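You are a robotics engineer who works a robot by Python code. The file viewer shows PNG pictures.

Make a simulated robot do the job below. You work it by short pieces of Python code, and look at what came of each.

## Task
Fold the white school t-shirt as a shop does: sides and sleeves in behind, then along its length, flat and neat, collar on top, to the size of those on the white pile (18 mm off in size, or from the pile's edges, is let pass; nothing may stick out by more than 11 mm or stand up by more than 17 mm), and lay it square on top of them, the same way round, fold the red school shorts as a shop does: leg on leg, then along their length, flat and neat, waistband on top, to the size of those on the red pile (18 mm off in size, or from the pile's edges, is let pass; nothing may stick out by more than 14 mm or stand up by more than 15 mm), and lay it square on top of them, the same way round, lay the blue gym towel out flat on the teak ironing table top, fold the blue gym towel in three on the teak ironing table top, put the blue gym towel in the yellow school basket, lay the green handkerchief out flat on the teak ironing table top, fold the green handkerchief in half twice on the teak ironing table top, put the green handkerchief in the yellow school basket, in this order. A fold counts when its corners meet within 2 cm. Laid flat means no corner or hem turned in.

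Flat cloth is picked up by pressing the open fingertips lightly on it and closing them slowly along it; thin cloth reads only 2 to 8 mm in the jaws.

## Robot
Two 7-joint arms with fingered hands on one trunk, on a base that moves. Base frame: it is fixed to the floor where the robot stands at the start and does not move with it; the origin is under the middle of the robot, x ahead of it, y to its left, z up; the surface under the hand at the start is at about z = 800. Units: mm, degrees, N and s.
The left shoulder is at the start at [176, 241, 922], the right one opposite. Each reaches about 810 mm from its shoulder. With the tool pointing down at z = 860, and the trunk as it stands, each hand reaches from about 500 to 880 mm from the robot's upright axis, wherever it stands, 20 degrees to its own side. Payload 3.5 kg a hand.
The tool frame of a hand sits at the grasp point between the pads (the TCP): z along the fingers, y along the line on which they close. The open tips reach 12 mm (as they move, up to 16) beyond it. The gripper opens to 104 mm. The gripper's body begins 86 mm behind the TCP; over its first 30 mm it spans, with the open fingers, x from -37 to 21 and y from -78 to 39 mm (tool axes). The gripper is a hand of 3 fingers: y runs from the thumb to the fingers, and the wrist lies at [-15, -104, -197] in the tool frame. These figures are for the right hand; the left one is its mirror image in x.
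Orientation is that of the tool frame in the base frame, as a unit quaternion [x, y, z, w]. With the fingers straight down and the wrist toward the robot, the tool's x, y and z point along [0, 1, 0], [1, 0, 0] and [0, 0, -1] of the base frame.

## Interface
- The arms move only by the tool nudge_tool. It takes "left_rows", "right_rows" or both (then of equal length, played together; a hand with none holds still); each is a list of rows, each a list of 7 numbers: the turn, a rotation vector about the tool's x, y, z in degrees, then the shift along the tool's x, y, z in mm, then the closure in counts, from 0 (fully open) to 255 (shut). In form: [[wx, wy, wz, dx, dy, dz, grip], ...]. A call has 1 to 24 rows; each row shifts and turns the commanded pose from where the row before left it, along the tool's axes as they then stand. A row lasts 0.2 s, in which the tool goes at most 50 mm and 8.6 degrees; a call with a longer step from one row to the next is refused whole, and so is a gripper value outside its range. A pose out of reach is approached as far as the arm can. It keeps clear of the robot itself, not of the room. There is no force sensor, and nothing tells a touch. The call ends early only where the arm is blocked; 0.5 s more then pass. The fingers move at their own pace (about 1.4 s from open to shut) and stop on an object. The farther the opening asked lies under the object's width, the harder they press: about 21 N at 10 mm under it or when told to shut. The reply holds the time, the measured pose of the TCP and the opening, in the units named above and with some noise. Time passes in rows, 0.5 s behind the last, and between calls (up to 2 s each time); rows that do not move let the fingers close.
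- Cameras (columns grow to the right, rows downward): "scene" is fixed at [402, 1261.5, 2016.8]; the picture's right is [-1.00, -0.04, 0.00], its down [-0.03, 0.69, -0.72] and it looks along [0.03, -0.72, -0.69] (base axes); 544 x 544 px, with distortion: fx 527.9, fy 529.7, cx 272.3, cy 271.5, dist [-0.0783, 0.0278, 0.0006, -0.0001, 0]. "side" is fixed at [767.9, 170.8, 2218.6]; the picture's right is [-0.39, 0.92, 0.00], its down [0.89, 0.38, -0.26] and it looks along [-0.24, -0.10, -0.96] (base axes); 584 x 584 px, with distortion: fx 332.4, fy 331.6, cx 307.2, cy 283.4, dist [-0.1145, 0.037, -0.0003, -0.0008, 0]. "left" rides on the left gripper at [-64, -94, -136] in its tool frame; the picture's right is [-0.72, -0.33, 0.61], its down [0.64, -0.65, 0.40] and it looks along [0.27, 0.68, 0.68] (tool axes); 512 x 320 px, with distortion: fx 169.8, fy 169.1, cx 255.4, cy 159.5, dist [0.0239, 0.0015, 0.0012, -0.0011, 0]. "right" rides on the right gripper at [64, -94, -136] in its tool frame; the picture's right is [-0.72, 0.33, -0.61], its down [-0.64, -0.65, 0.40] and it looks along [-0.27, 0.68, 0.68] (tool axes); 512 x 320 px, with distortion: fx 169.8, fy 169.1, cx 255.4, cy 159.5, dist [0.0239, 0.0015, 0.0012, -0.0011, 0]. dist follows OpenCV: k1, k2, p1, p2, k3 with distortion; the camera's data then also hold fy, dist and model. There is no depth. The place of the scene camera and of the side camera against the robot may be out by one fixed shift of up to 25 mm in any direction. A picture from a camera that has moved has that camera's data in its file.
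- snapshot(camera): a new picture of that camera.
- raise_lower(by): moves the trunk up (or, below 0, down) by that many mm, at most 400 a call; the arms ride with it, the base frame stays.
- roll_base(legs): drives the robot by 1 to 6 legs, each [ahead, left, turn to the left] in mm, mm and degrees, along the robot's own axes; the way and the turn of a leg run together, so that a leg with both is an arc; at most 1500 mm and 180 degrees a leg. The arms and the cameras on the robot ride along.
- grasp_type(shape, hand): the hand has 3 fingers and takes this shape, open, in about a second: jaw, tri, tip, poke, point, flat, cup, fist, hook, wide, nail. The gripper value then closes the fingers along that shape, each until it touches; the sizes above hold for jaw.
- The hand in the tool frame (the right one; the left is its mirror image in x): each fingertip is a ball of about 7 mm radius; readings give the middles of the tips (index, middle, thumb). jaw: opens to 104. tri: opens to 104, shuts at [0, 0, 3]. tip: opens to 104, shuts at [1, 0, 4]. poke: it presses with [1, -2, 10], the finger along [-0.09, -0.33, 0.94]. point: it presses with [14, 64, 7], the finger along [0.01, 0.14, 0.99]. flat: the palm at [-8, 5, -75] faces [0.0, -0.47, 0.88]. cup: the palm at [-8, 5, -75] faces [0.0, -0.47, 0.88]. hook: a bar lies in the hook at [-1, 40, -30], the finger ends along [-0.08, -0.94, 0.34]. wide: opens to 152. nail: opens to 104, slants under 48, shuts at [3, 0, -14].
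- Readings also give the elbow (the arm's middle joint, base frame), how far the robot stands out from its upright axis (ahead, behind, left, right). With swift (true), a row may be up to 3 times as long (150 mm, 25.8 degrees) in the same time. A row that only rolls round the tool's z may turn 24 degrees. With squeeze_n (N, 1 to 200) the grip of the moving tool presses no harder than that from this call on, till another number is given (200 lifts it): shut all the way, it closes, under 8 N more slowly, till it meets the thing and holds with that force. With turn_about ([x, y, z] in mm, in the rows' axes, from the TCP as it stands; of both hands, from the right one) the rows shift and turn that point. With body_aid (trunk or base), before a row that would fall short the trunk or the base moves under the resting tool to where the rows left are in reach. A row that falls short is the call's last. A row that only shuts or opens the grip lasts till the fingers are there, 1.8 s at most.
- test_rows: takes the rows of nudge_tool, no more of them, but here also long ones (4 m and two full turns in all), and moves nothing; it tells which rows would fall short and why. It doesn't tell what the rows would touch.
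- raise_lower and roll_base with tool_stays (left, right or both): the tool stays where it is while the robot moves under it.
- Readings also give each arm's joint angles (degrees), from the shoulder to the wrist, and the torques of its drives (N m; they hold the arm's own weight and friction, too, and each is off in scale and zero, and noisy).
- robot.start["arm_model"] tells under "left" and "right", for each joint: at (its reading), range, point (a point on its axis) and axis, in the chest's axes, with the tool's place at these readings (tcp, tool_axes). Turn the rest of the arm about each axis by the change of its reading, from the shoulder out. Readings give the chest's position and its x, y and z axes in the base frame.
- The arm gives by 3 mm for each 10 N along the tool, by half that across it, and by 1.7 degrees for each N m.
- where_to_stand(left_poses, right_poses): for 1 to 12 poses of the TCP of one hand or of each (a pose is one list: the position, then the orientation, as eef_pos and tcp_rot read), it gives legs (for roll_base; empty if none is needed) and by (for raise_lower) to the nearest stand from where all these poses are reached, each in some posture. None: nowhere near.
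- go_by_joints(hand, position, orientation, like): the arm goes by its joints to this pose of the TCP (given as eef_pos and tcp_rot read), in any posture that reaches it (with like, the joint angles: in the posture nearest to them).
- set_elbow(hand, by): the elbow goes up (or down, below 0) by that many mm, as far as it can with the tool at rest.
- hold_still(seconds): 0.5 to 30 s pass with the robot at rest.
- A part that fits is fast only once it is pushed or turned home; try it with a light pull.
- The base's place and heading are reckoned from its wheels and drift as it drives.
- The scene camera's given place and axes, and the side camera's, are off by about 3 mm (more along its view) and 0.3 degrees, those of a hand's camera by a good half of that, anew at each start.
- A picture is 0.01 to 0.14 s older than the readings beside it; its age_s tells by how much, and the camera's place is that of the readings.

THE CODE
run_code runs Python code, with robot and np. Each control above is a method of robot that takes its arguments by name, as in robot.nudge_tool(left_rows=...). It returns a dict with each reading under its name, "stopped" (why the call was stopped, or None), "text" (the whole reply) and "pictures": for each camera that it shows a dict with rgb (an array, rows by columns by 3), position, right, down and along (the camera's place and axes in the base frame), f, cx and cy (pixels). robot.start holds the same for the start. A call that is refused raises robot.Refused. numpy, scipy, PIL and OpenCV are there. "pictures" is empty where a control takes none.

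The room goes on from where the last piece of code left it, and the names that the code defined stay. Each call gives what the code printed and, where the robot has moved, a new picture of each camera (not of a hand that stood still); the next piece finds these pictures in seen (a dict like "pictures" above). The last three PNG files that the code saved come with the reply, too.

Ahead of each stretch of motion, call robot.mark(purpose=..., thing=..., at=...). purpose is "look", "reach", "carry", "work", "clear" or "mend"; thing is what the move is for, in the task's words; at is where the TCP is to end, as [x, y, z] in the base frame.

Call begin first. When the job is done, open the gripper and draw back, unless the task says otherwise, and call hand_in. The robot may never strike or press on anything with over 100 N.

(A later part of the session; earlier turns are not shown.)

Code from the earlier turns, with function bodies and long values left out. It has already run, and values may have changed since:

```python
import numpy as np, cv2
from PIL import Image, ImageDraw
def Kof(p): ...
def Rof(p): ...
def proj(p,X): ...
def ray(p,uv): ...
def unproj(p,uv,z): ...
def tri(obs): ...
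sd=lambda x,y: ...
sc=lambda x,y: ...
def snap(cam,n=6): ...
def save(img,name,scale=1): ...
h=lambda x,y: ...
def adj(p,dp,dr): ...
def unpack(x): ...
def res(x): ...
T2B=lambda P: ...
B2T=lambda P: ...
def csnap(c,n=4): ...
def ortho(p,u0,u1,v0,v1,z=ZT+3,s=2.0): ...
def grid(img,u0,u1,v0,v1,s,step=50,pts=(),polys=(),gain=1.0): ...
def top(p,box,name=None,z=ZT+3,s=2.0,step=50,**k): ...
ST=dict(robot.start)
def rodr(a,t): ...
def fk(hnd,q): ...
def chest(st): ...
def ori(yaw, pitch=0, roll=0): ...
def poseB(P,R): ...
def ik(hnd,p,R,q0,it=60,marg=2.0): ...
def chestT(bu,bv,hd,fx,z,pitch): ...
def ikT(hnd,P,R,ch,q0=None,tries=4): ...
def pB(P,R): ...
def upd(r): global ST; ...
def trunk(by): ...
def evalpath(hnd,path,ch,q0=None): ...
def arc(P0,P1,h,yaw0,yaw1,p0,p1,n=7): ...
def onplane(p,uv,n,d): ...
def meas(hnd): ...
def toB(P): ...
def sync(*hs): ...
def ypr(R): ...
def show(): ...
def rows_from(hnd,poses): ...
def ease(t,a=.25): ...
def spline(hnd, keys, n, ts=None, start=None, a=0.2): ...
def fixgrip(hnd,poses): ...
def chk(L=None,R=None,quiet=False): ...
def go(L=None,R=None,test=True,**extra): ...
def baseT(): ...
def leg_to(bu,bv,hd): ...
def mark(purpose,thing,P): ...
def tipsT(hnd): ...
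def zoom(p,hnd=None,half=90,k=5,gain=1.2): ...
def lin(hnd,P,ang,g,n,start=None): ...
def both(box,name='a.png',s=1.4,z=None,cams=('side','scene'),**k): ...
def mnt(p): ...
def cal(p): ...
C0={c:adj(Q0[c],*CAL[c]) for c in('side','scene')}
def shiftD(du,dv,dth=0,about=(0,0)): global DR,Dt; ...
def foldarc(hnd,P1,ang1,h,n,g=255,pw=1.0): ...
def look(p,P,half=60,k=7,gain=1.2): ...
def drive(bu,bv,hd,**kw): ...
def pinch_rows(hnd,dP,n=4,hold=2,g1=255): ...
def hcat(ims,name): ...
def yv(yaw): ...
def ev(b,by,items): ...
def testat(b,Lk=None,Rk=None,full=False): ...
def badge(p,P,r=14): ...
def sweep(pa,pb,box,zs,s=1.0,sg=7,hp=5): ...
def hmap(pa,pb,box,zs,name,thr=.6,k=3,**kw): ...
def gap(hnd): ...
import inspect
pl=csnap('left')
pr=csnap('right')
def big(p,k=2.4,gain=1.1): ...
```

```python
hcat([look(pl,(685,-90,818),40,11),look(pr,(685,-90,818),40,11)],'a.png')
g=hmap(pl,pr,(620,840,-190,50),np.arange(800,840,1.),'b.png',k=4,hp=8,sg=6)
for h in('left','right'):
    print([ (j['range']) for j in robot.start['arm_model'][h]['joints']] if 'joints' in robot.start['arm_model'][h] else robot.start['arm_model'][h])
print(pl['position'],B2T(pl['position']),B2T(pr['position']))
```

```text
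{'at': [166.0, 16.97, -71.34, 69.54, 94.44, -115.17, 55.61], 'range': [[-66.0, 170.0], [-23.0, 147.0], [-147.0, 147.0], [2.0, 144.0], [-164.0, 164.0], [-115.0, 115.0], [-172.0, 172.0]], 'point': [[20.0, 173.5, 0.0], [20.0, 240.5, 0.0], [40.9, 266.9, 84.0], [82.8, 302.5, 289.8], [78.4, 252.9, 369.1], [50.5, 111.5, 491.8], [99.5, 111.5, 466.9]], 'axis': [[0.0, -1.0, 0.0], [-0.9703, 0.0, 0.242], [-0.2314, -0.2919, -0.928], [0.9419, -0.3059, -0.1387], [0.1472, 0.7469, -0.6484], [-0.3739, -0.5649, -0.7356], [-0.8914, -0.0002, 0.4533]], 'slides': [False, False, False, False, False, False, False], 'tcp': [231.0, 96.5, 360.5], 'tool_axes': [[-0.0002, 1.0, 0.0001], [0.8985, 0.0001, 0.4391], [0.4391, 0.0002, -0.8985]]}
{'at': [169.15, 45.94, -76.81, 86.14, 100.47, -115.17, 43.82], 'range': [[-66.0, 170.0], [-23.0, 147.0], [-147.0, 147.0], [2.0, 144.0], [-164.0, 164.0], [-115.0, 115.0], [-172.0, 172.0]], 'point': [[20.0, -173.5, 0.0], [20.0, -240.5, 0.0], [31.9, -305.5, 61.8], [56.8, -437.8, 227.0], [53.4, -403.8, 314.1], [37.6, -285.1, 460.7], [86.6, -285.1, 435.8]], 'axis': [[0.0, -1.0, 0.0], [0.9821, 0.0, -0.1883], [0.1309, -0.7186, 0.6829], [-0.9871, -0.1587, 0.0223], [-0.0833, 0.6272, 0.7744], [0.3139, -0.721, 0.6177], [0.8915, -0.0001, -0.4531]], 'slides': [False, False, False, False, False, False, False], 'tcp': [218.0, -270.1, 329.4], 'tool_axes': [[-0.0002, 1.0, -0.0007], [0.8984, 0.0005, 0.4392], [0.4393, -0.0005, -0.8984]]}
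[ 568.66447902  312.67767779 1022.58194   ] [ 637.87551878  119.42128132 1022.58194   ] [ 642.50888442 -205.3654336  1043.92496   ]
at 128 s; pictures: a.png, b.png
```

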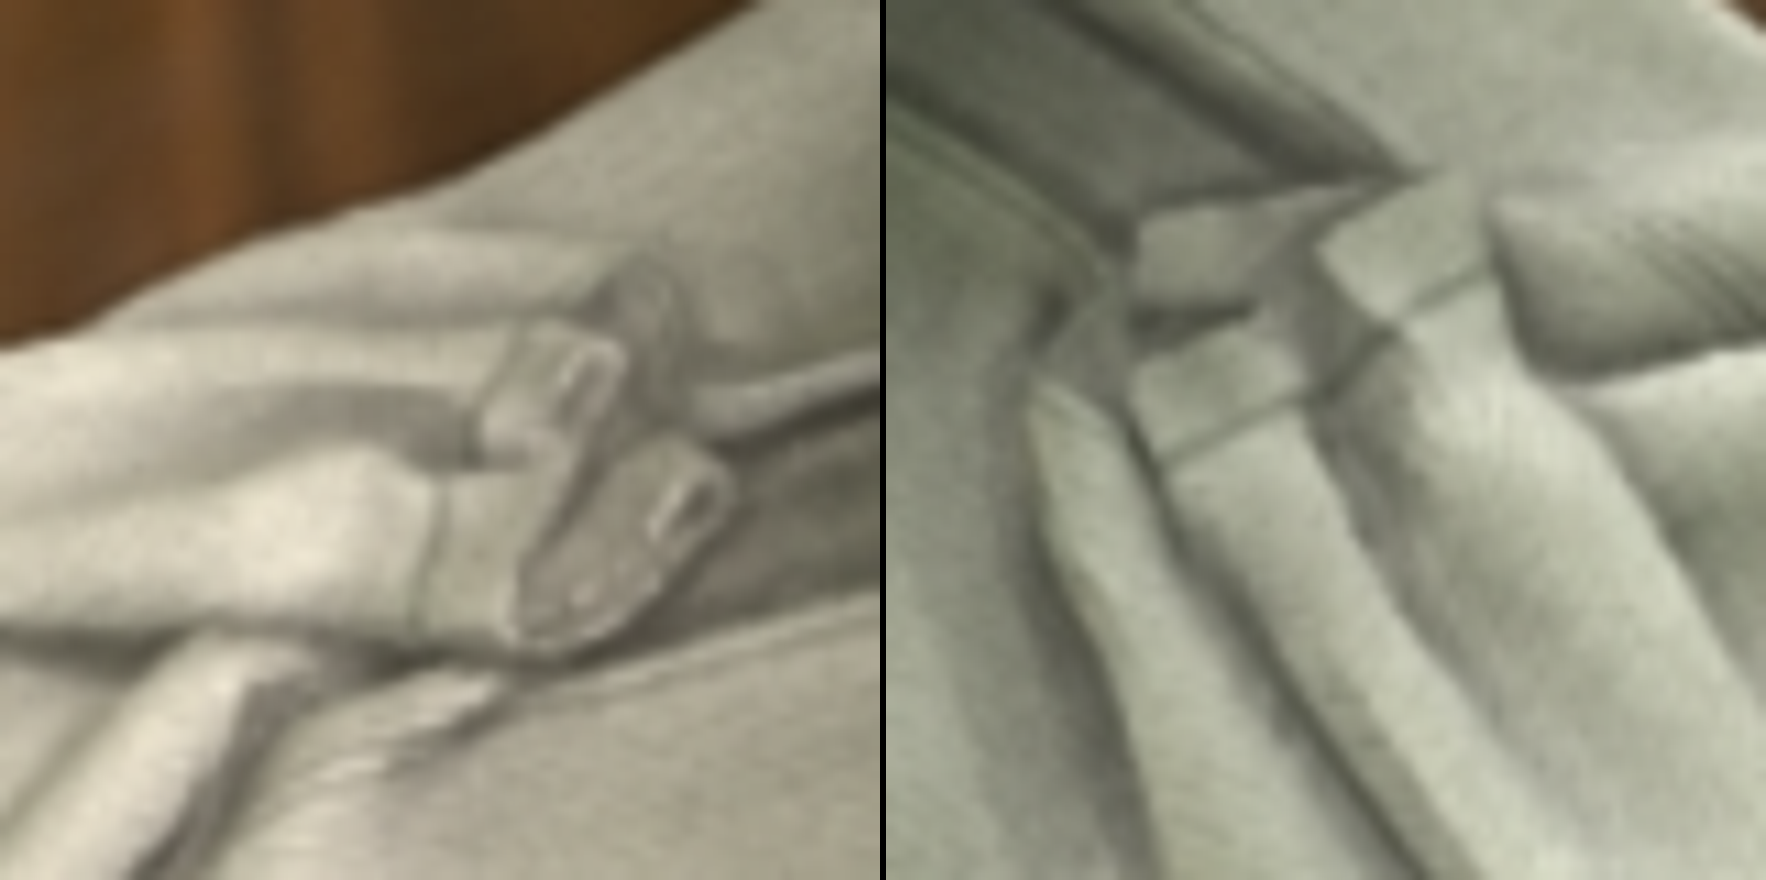

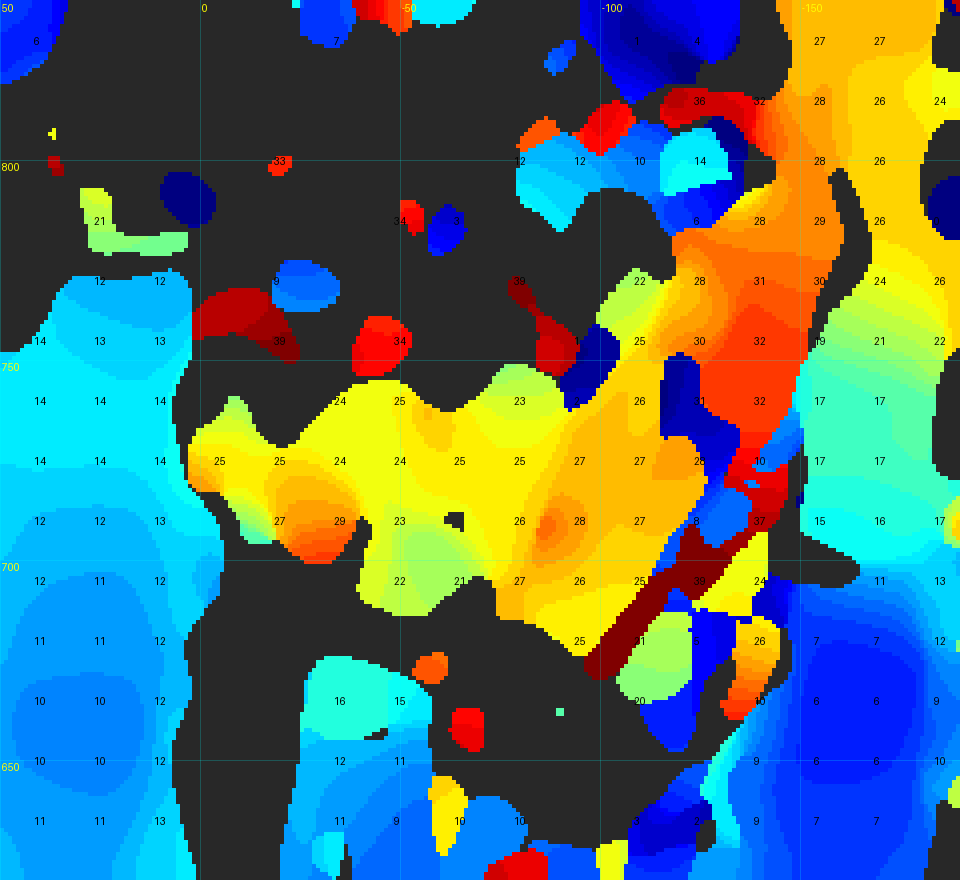

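```python
il=look(pl,(685,-90,818),40,11); ir=look(pr,(685,-90,818),40,11)
def px(im,x,y): x0,y0,k=im.info['map']; return (x0+(x+.5)/k-.5,y0+(y+.5)/k-.5)
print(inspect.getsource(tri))
prs={'Acorner':((615,345),(249,378)),'Astitch':((520,325),(284,470)),'Ainner':((575,430),(370,310)),'stitch in':((480,430),(420,390)),'big top':((440,485),(500,325)),'bigcorner':((545,480),(432,245)),'B':((700,440),(250,225)),'C':((640,250),(150,378))}
for k,(a,b) in prs.items():
    r=tri(pl,px(il,*a),pr,px(ir,*b)); print(k,r if not isinstance(r,tuple) else (B2T(r[0]).round(1),np.round(r[1],1)))
```

```text
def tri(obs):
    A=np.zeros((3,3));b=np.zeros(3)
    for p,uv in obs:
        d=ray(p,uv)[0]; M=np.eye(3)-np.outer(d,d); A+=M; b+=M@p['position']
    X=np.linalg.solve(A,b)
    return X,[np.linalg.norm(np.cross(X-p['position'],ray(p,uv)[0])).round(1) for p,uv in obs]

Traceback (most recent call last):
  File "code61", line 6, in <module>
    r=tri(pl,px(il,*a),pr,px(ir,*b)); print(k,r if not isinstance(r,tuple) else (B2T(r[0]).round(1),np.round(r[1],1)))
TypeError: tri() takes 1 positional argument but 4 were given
at 128 s; pictures: none, as the robot has not moved
```

```python
for k,(a,b) in prs.items():
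    r=tri([(pl,px(il,*a)),(pr,px(ir,*b))]); print(k,(B2T(r[0]).round(1),np.round(r[1],1)))
```

```text
Acorner (array([660.1, -94.8, 818.3]), array([1., 1.]))
Astitch (array([ 669.9, -104.1,  821.1]), array([1.7, 1.7]))
Ainner (array([667.4, -80.1, 821.5]), array([0.8, 0.8]))
stitch in (array([678.3, -86.8, 822.7]), array([1.4, 1.4]))
big top (array([683. , -75.4, 827.6]), array([2.2, 2.2]))
bigcorner (array([670.5, -69.7, 825.9]), array([2.1, 2.1]))
B (array([652.1, -74.8, 815.2]), array([3., 3.]))
C (array([ 652. , -103.5,  823.9]), array([2.3, 2.3]))
at 128 s; pictures: none, as the robot has not moved
```

```python
sync()
P=np.array([682,-93,820.5]); mark('mend',"white school t-shirt: right sleeve tip",P)
R=spline('right',[((688,-96,858),(74,0,0),183),(P,(72,0,0),183)],8)
R+= [R[-1]]
go(None,R)
show()
pl=csnap('left'); pr=csnap('right')
hcat([look(pl,(685,-90,818),45,9),look(pr,(685,-90,818),60,7)],'a.png')
```

```text
left P [736.1  58.7 889.4] ypr [-64.9   0.    0.1] w 28.6 meas-cmd [-0.1  0.   0.1] tips [[-5.9, 20.7, 3.7], [10.4, 21.0, 4.5], [0.3, -23.2, 3.0]] tipz [878.7 877.9 879.4]
     q [80.6, 38.2, -64.4, 80.0, 87.9, -65.5, -27.0] tau [12.49, 1.62, 6.43, 1.26, 0.25, 0.49, 0.06]
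right P [682.7 -91.4 820.8] ypr [72.3 -0.6  0. ] w 28.1 meas-cmd [0.7 1.6 0.3] tips [[5.6, 21.3, 4.3], [-11.4, 21.3, 4.4], [0.6, -22.7, 2.3]] tipz [809.3 809.2 811.7]
     q [83.2, 18.3, -82.4, 75.0, 87.6, -53.4, -24.9] tau [18.27, -1.05, 3.17, 2.3, 0.04, 0.37, 0.19]
at 130 s; pictures: scene, right, side, a.png
```

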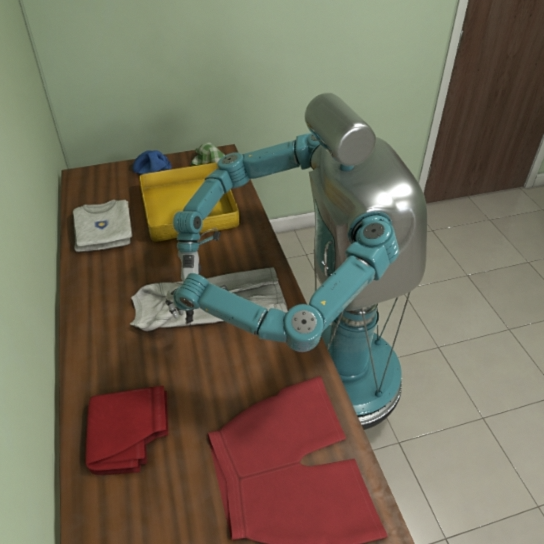

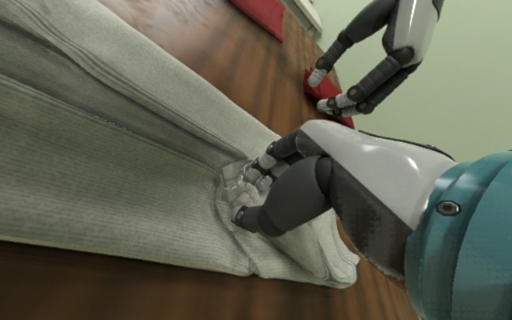

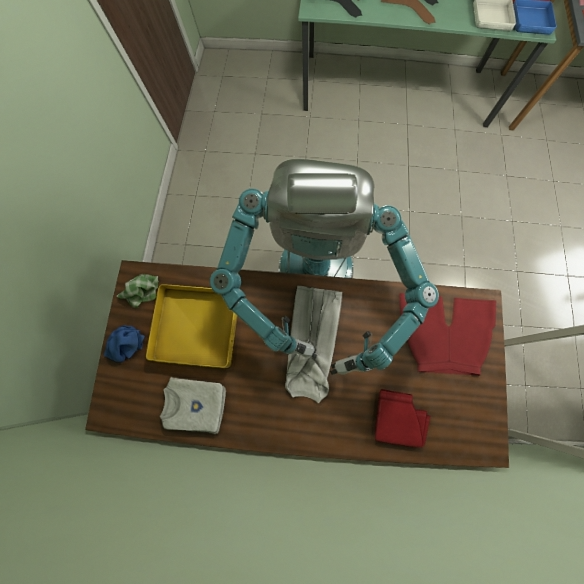

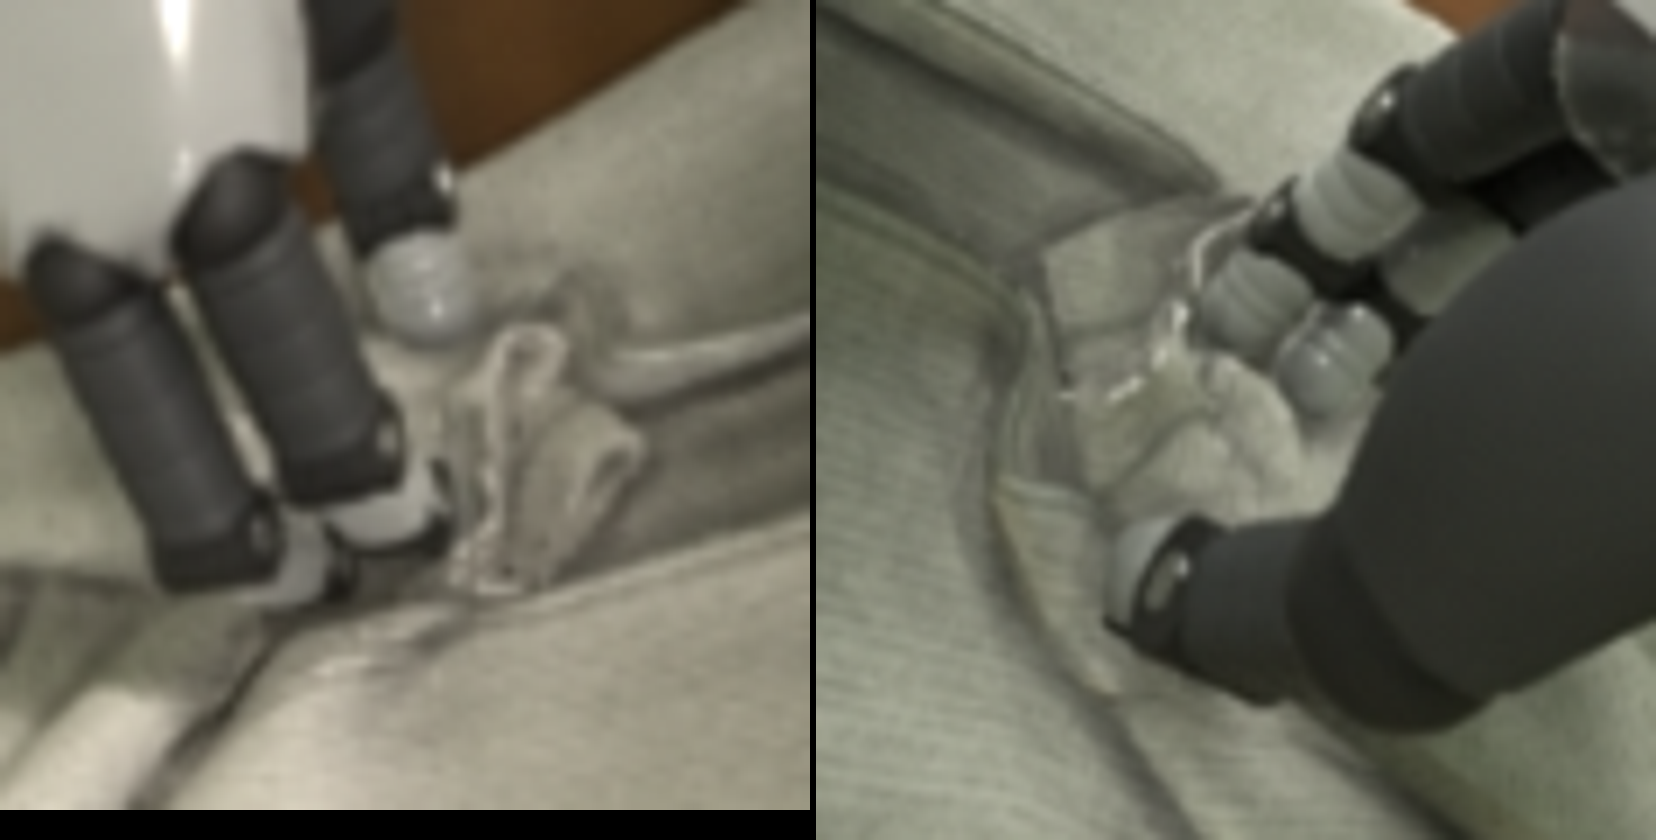

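```python
go(None,pinch_rows('right',-11*yv(72),n=4,hold=3))
show(); print('gap',gap('right'))
pl=csnap('left'); pr=csnap('right')
hcat([look(pl,(685,-95,818),45,9),look(pr,(685,-95,818),60,7)],'a.png')
```

```text
left P [736.1  58.7 889.4] ypr [-64.9   0.    0.1] w 28.6 meas-cmd [-0.1  0.   0.1] tips [[-5.9, 20.7, 3.7], [10.4, 21.0, 4.5], [0.3, -23.2, 3.0]] tipz [878.7 877.9 879.4]
     q [80.6, 38.2, -64.4, 80.0, 87.9, -65.5, -27.0] tau [12.76, 1.62, 6.14, 1.62, 0.27, 0.49, 0.05]
right P [ 680.4 -103.3  819.7] ypr [72.  -0.5  0. ] w 7.8 meas-cmd [ 1.8  0.2 -0.8] tips [[4.9, 10.3, 3.1], [-10.7, 8.9, 3.1], [1.2, -5.1, 1.4]] tipz [809.5 809.5 811.3]
     q [82.8, 20.5, -82.1, 77.1, 87.4, -53.3, -24.7] tau [19.29, -0.61, 3.54, 1.92, 0.05, 0.3, 0.12]
gap 15.4
at 132 s; pictures: scene, right, side, a.png
```

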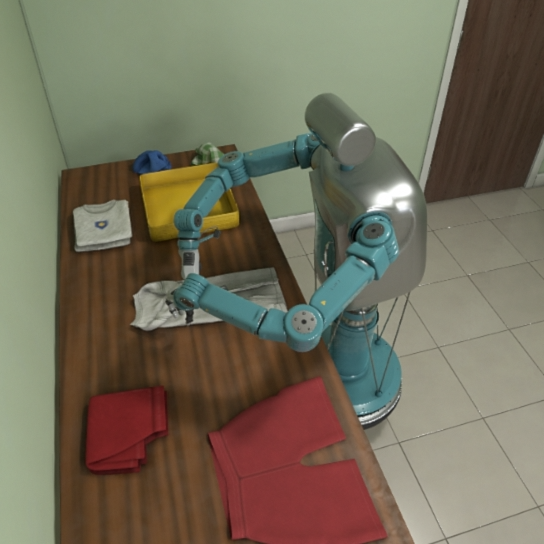

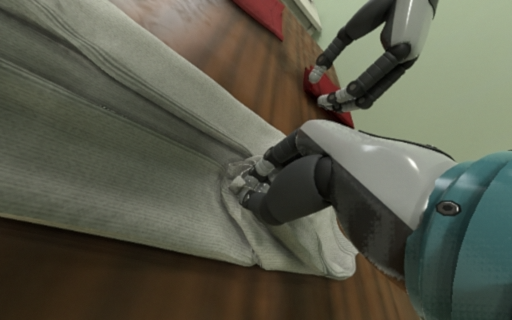

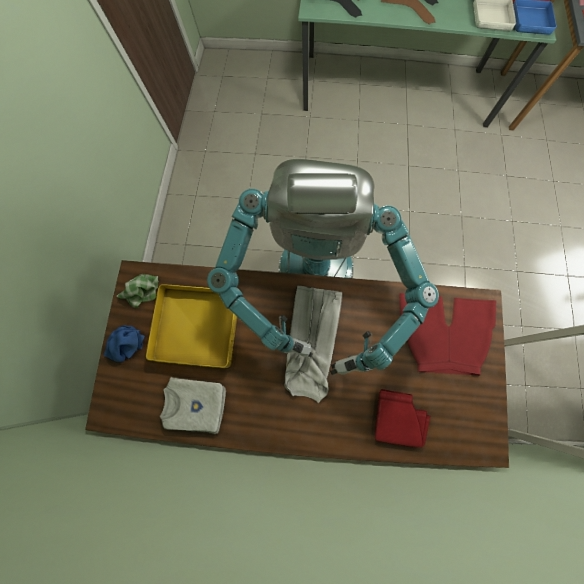

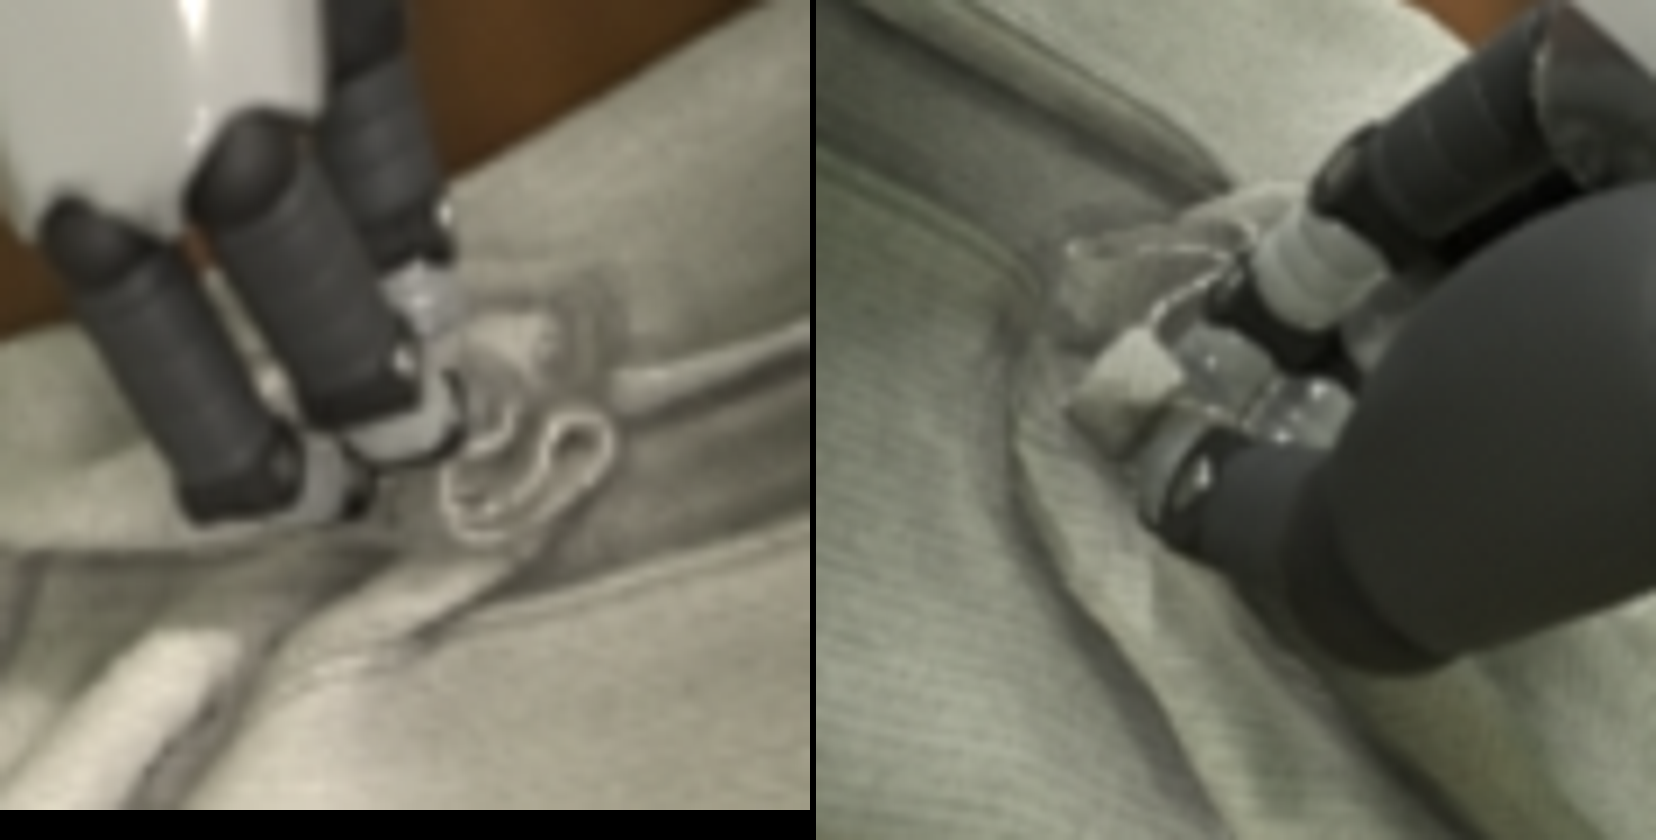

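```python
P=np.array([765,-190,940]); mark('mend',"white school t-shirt: right sleeve",P)
R=spline('right',[((700,-115,872),(73,3,0),255),((738,-150,922),(76,10,0),255),(P,(80,18,0),255)],11)
go(None,R)
show(); print('gap',gap('right'))
pl=csnap('left'); pr=csnap('right'); ps=csnap('side')
big(pl).save('a.png'); big(pr).save('b.png')
hcat([top(p,(600,920,-200,70),z=815,s=2.4,step=50) for p in (pl,pr,ps)],'c.png')
```

```text
left P [736.2  58.9 889.3] ypr [-64.9   0.    0.1] w 28.6 meas-cmd [0.1 0.2 0. ] tips [[-5.9, 20.7, 3.7], [10.4, 21.0, 4.5], [0.3, -23.2, 3.0]] tipz [878.6 877.8 879.3]
     q [80.7, 38.2, -64.3, 80.2, 87.9, -65.6, -26.9] tau [12.62, 1.63, 6.42, 1.42, 0.24, 0.47, 0.03]
right P [ 767.2 -187.6  939.3] ypr [80.3 17.7 -0. ] w 5.0 meas-cmd [ 2.2  2.4 -0.7] tips [[2.9, 9.9, 4.0], [-9.7, 8.0, 2.0], [0.4, -4.9, 0.6]] tipz [931.5 932.8 930.2]
     q [87.9, 19.3, -61.5, 45.0, 113.3, -72.6, -67.3] tau [23.57, -0.43, 2.58, 3.37, 0.42, 0.46, 0.24]
gap 14.8
(picture shrunk)
at 135 s; pictures: scene, right, side, a.png, b.png, c.png
```

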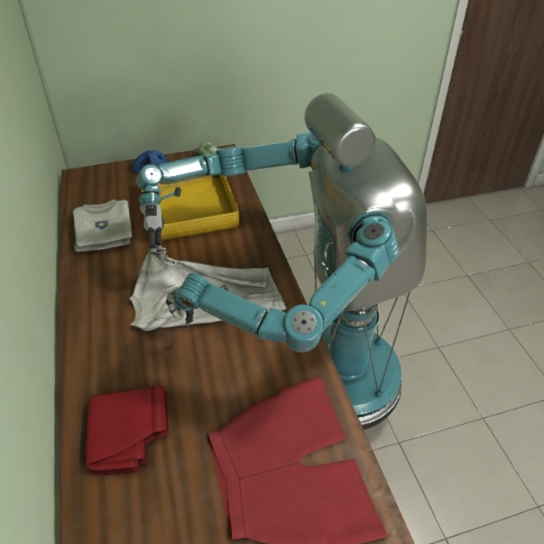

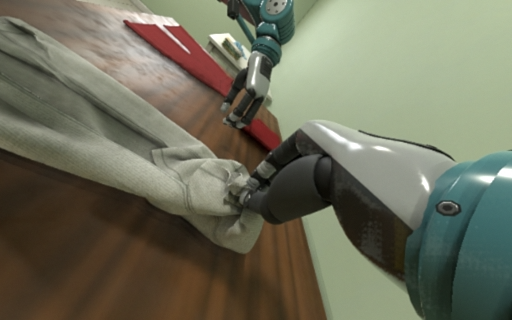

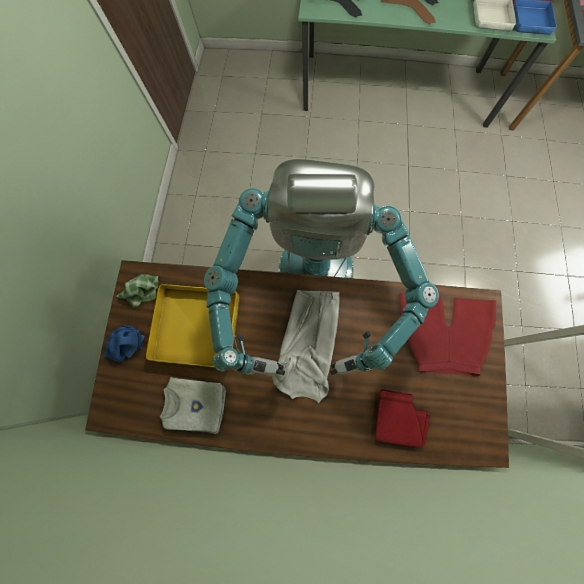

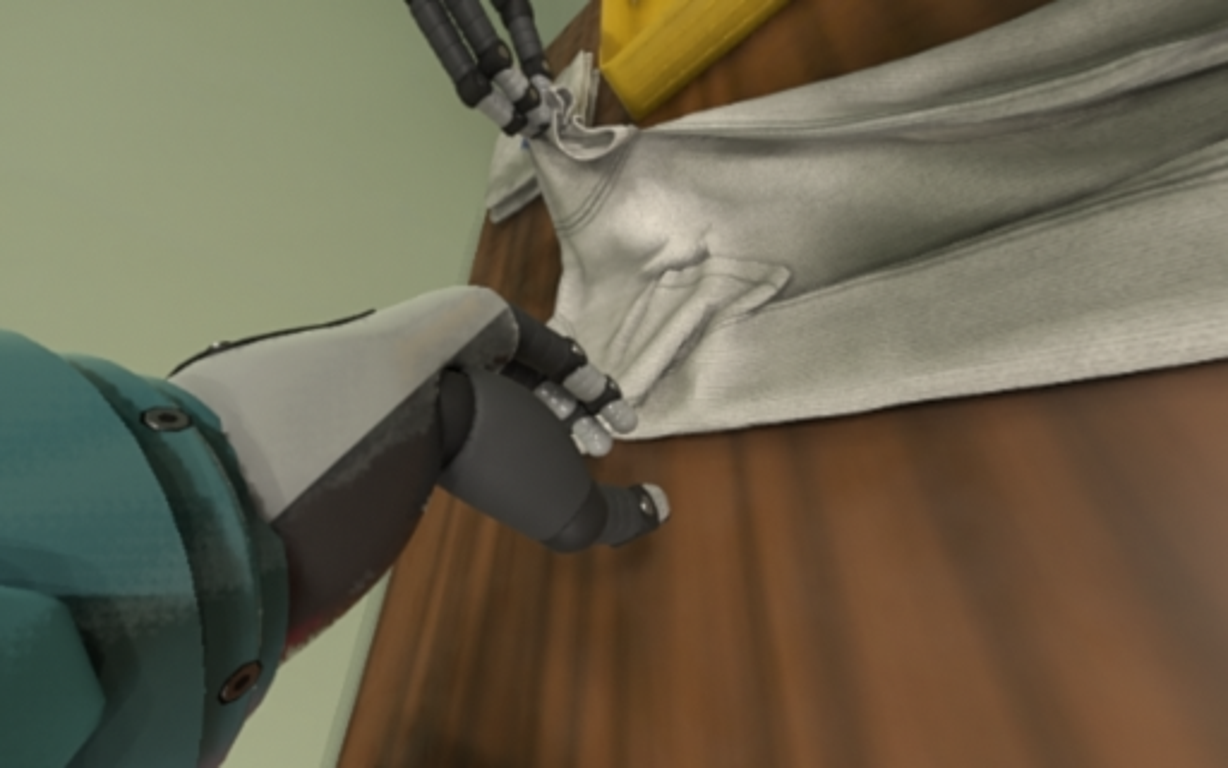

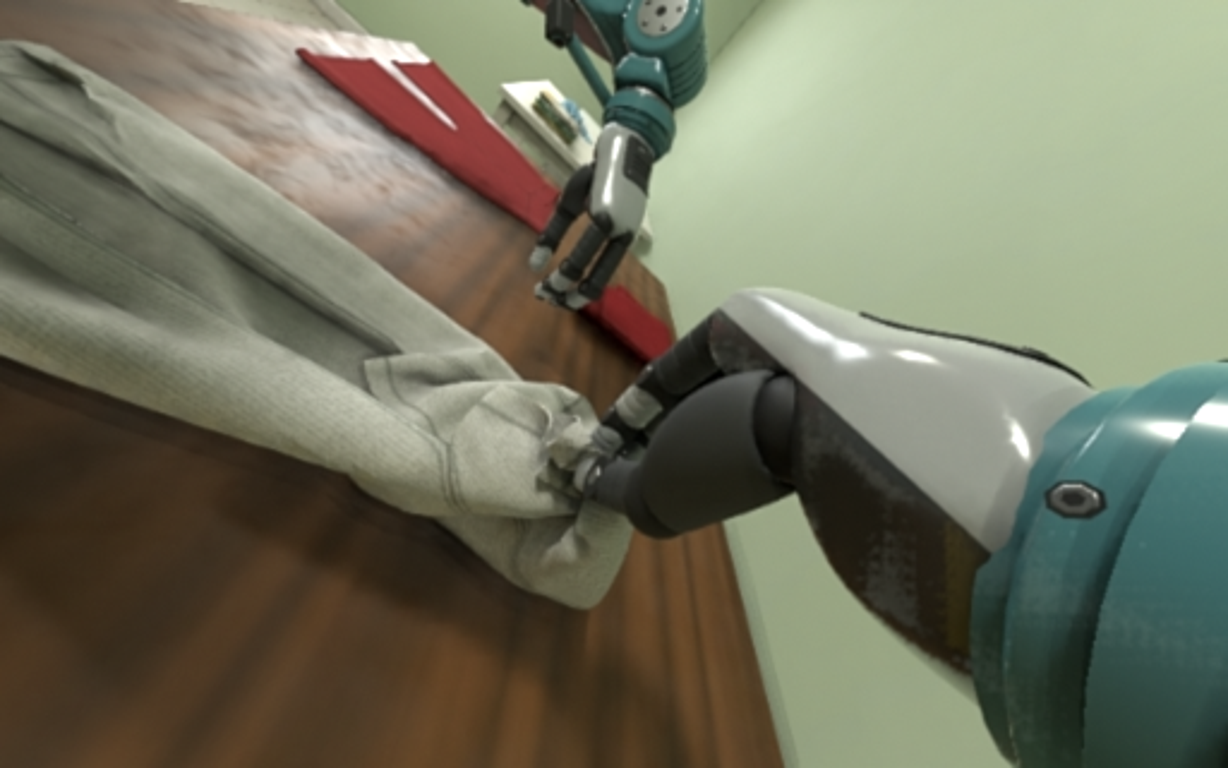

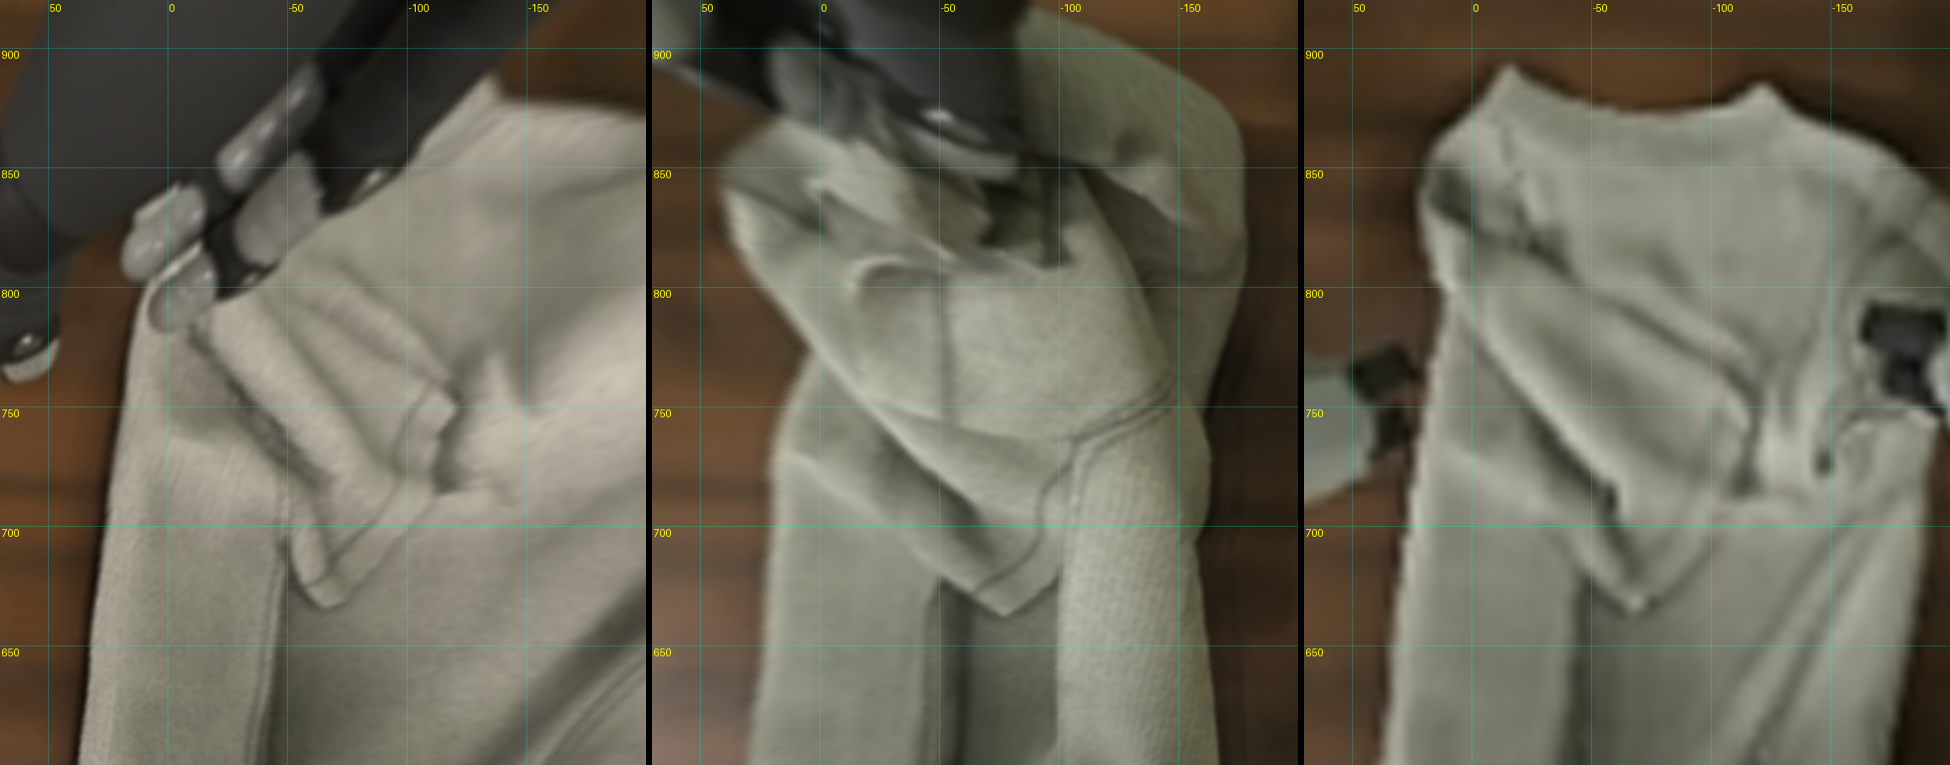

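```python
pc=csnap('scene')
hcat([top(p,(380,940,-260,100),z=808,s=1.7,step=50) for p in (ps,pc,pl)],'a.png')
hcat([look(pl,(750,-90,815),60,8),look(pr,(750,-60,815),60,8)],'b.png')
g=hmap(pl,ps,(620,900,-190,50),np.arange(798,845,1.),'c.png',k=3,hp=10,sg=8)
```

```text
at 135 s; pictures: a.png, b.png, c.png
```

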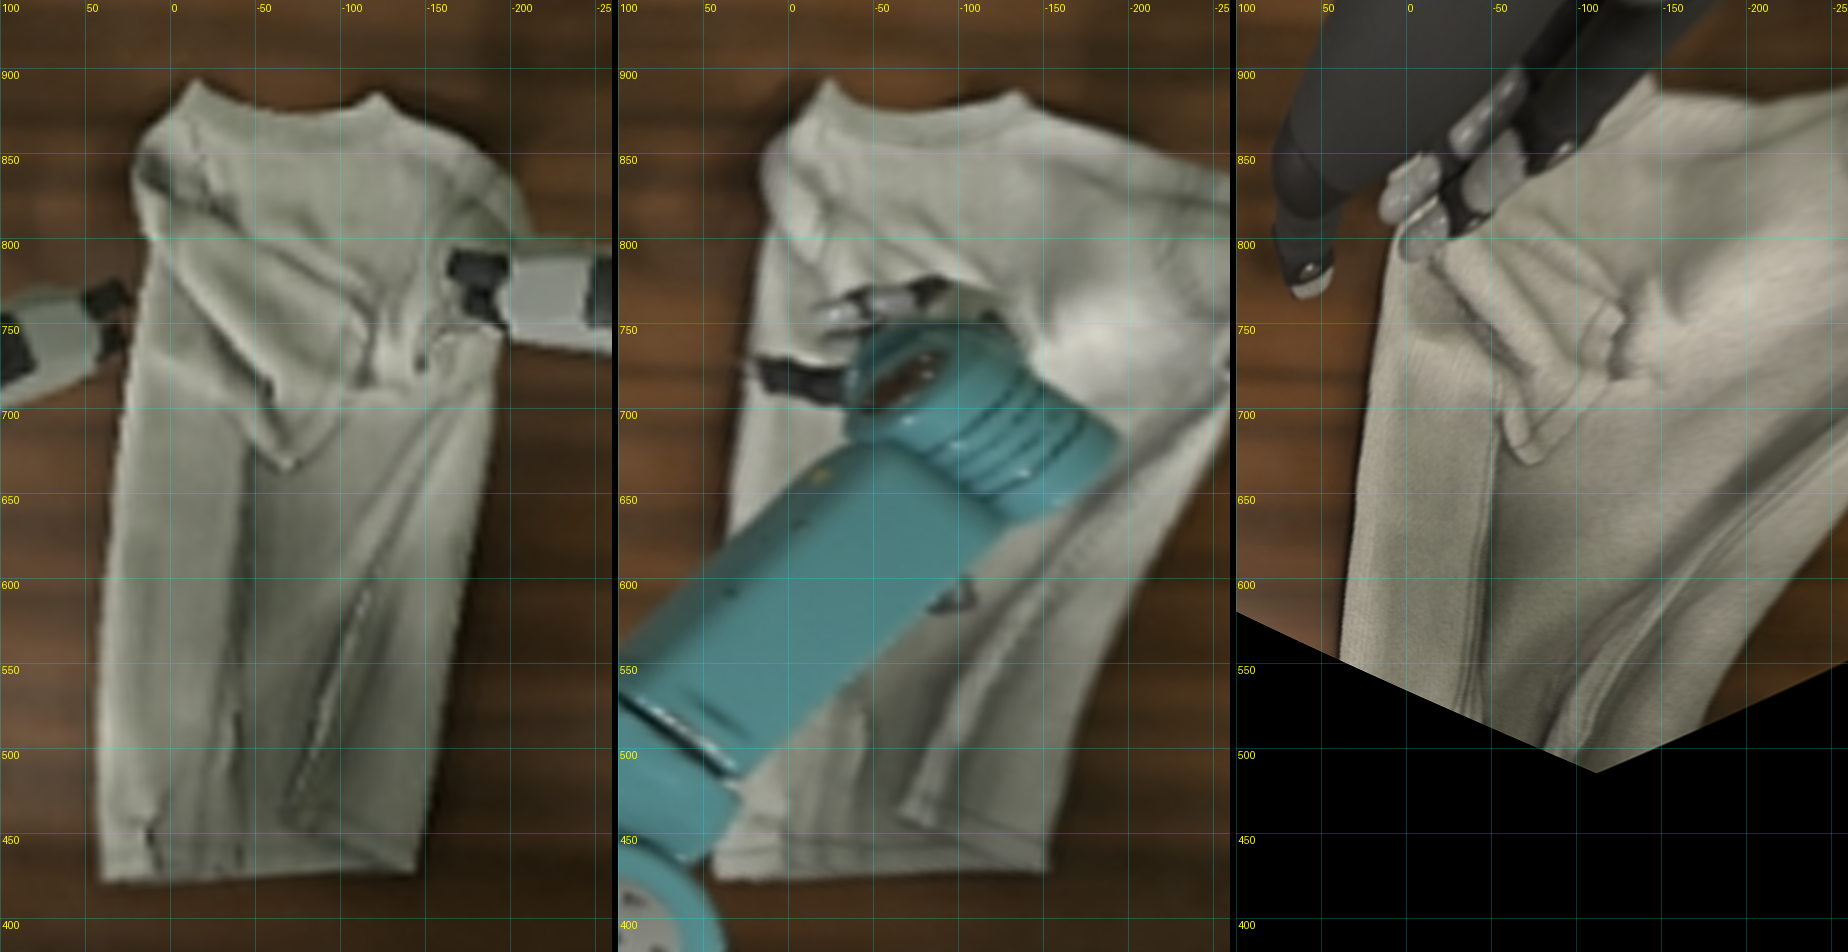

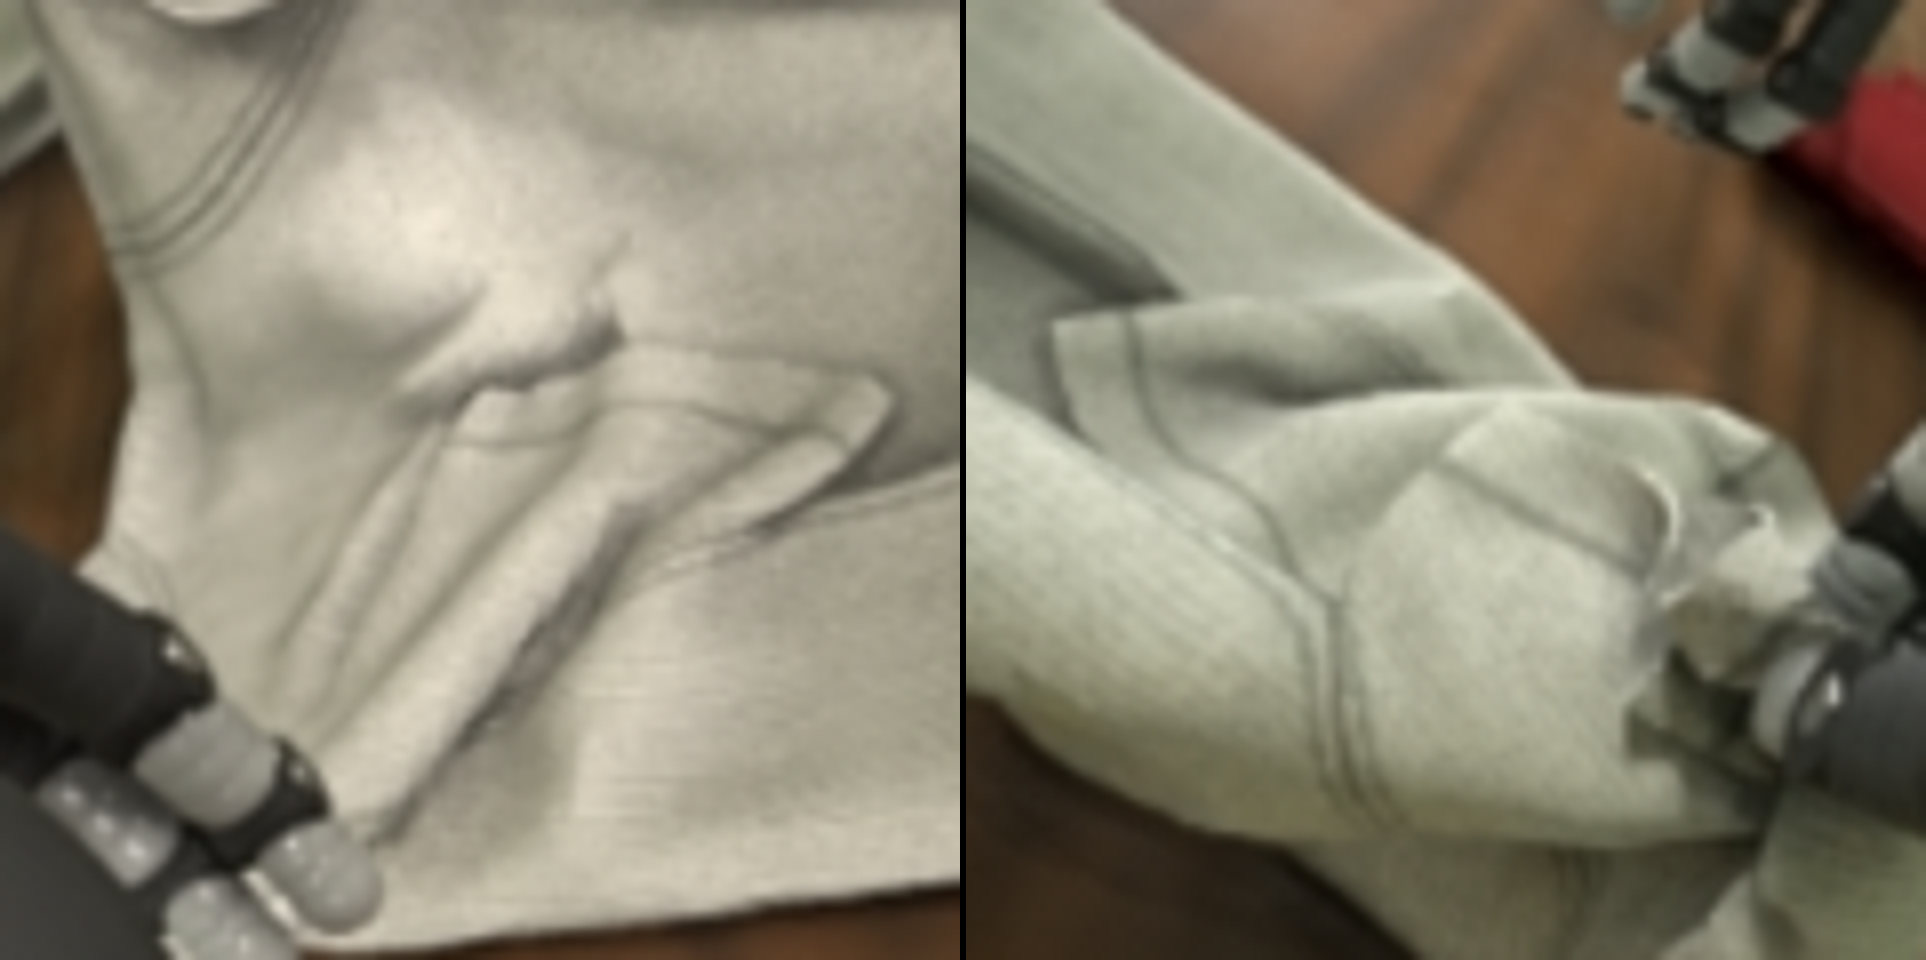

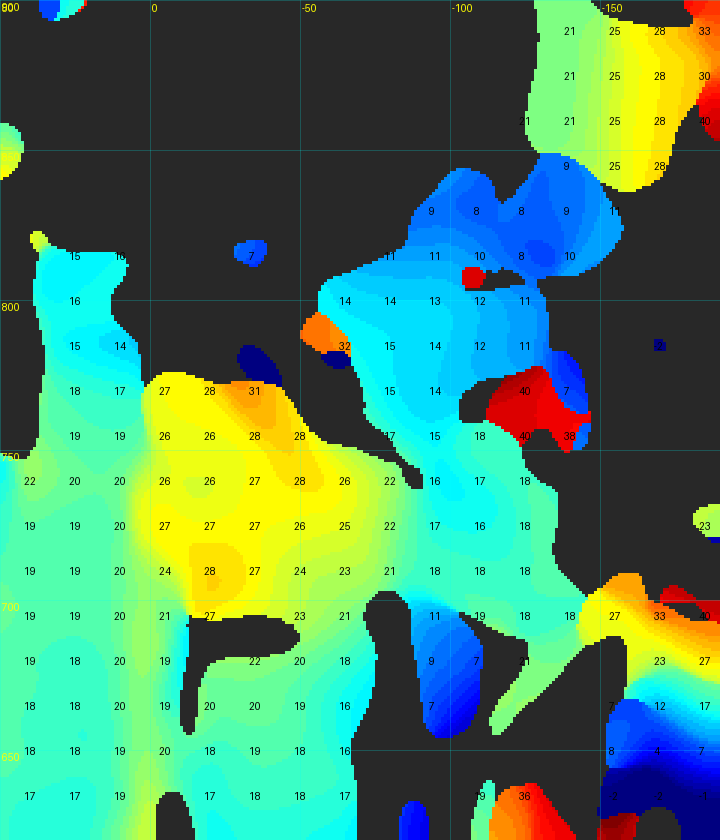

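```python
print(type(C0), list(C0.keys()))
hcat([top(C0['side'],(350,950,-400,300),z=804,s=1.4,step=50),top(C0['scene'],(350,950,-400,300),z=804,s=1.4,step=50)],'a.png')
```

```text
<class 'dict'> ['side', 'scene']
(picture shrunk)
at 135 s; pictures: a.png
```

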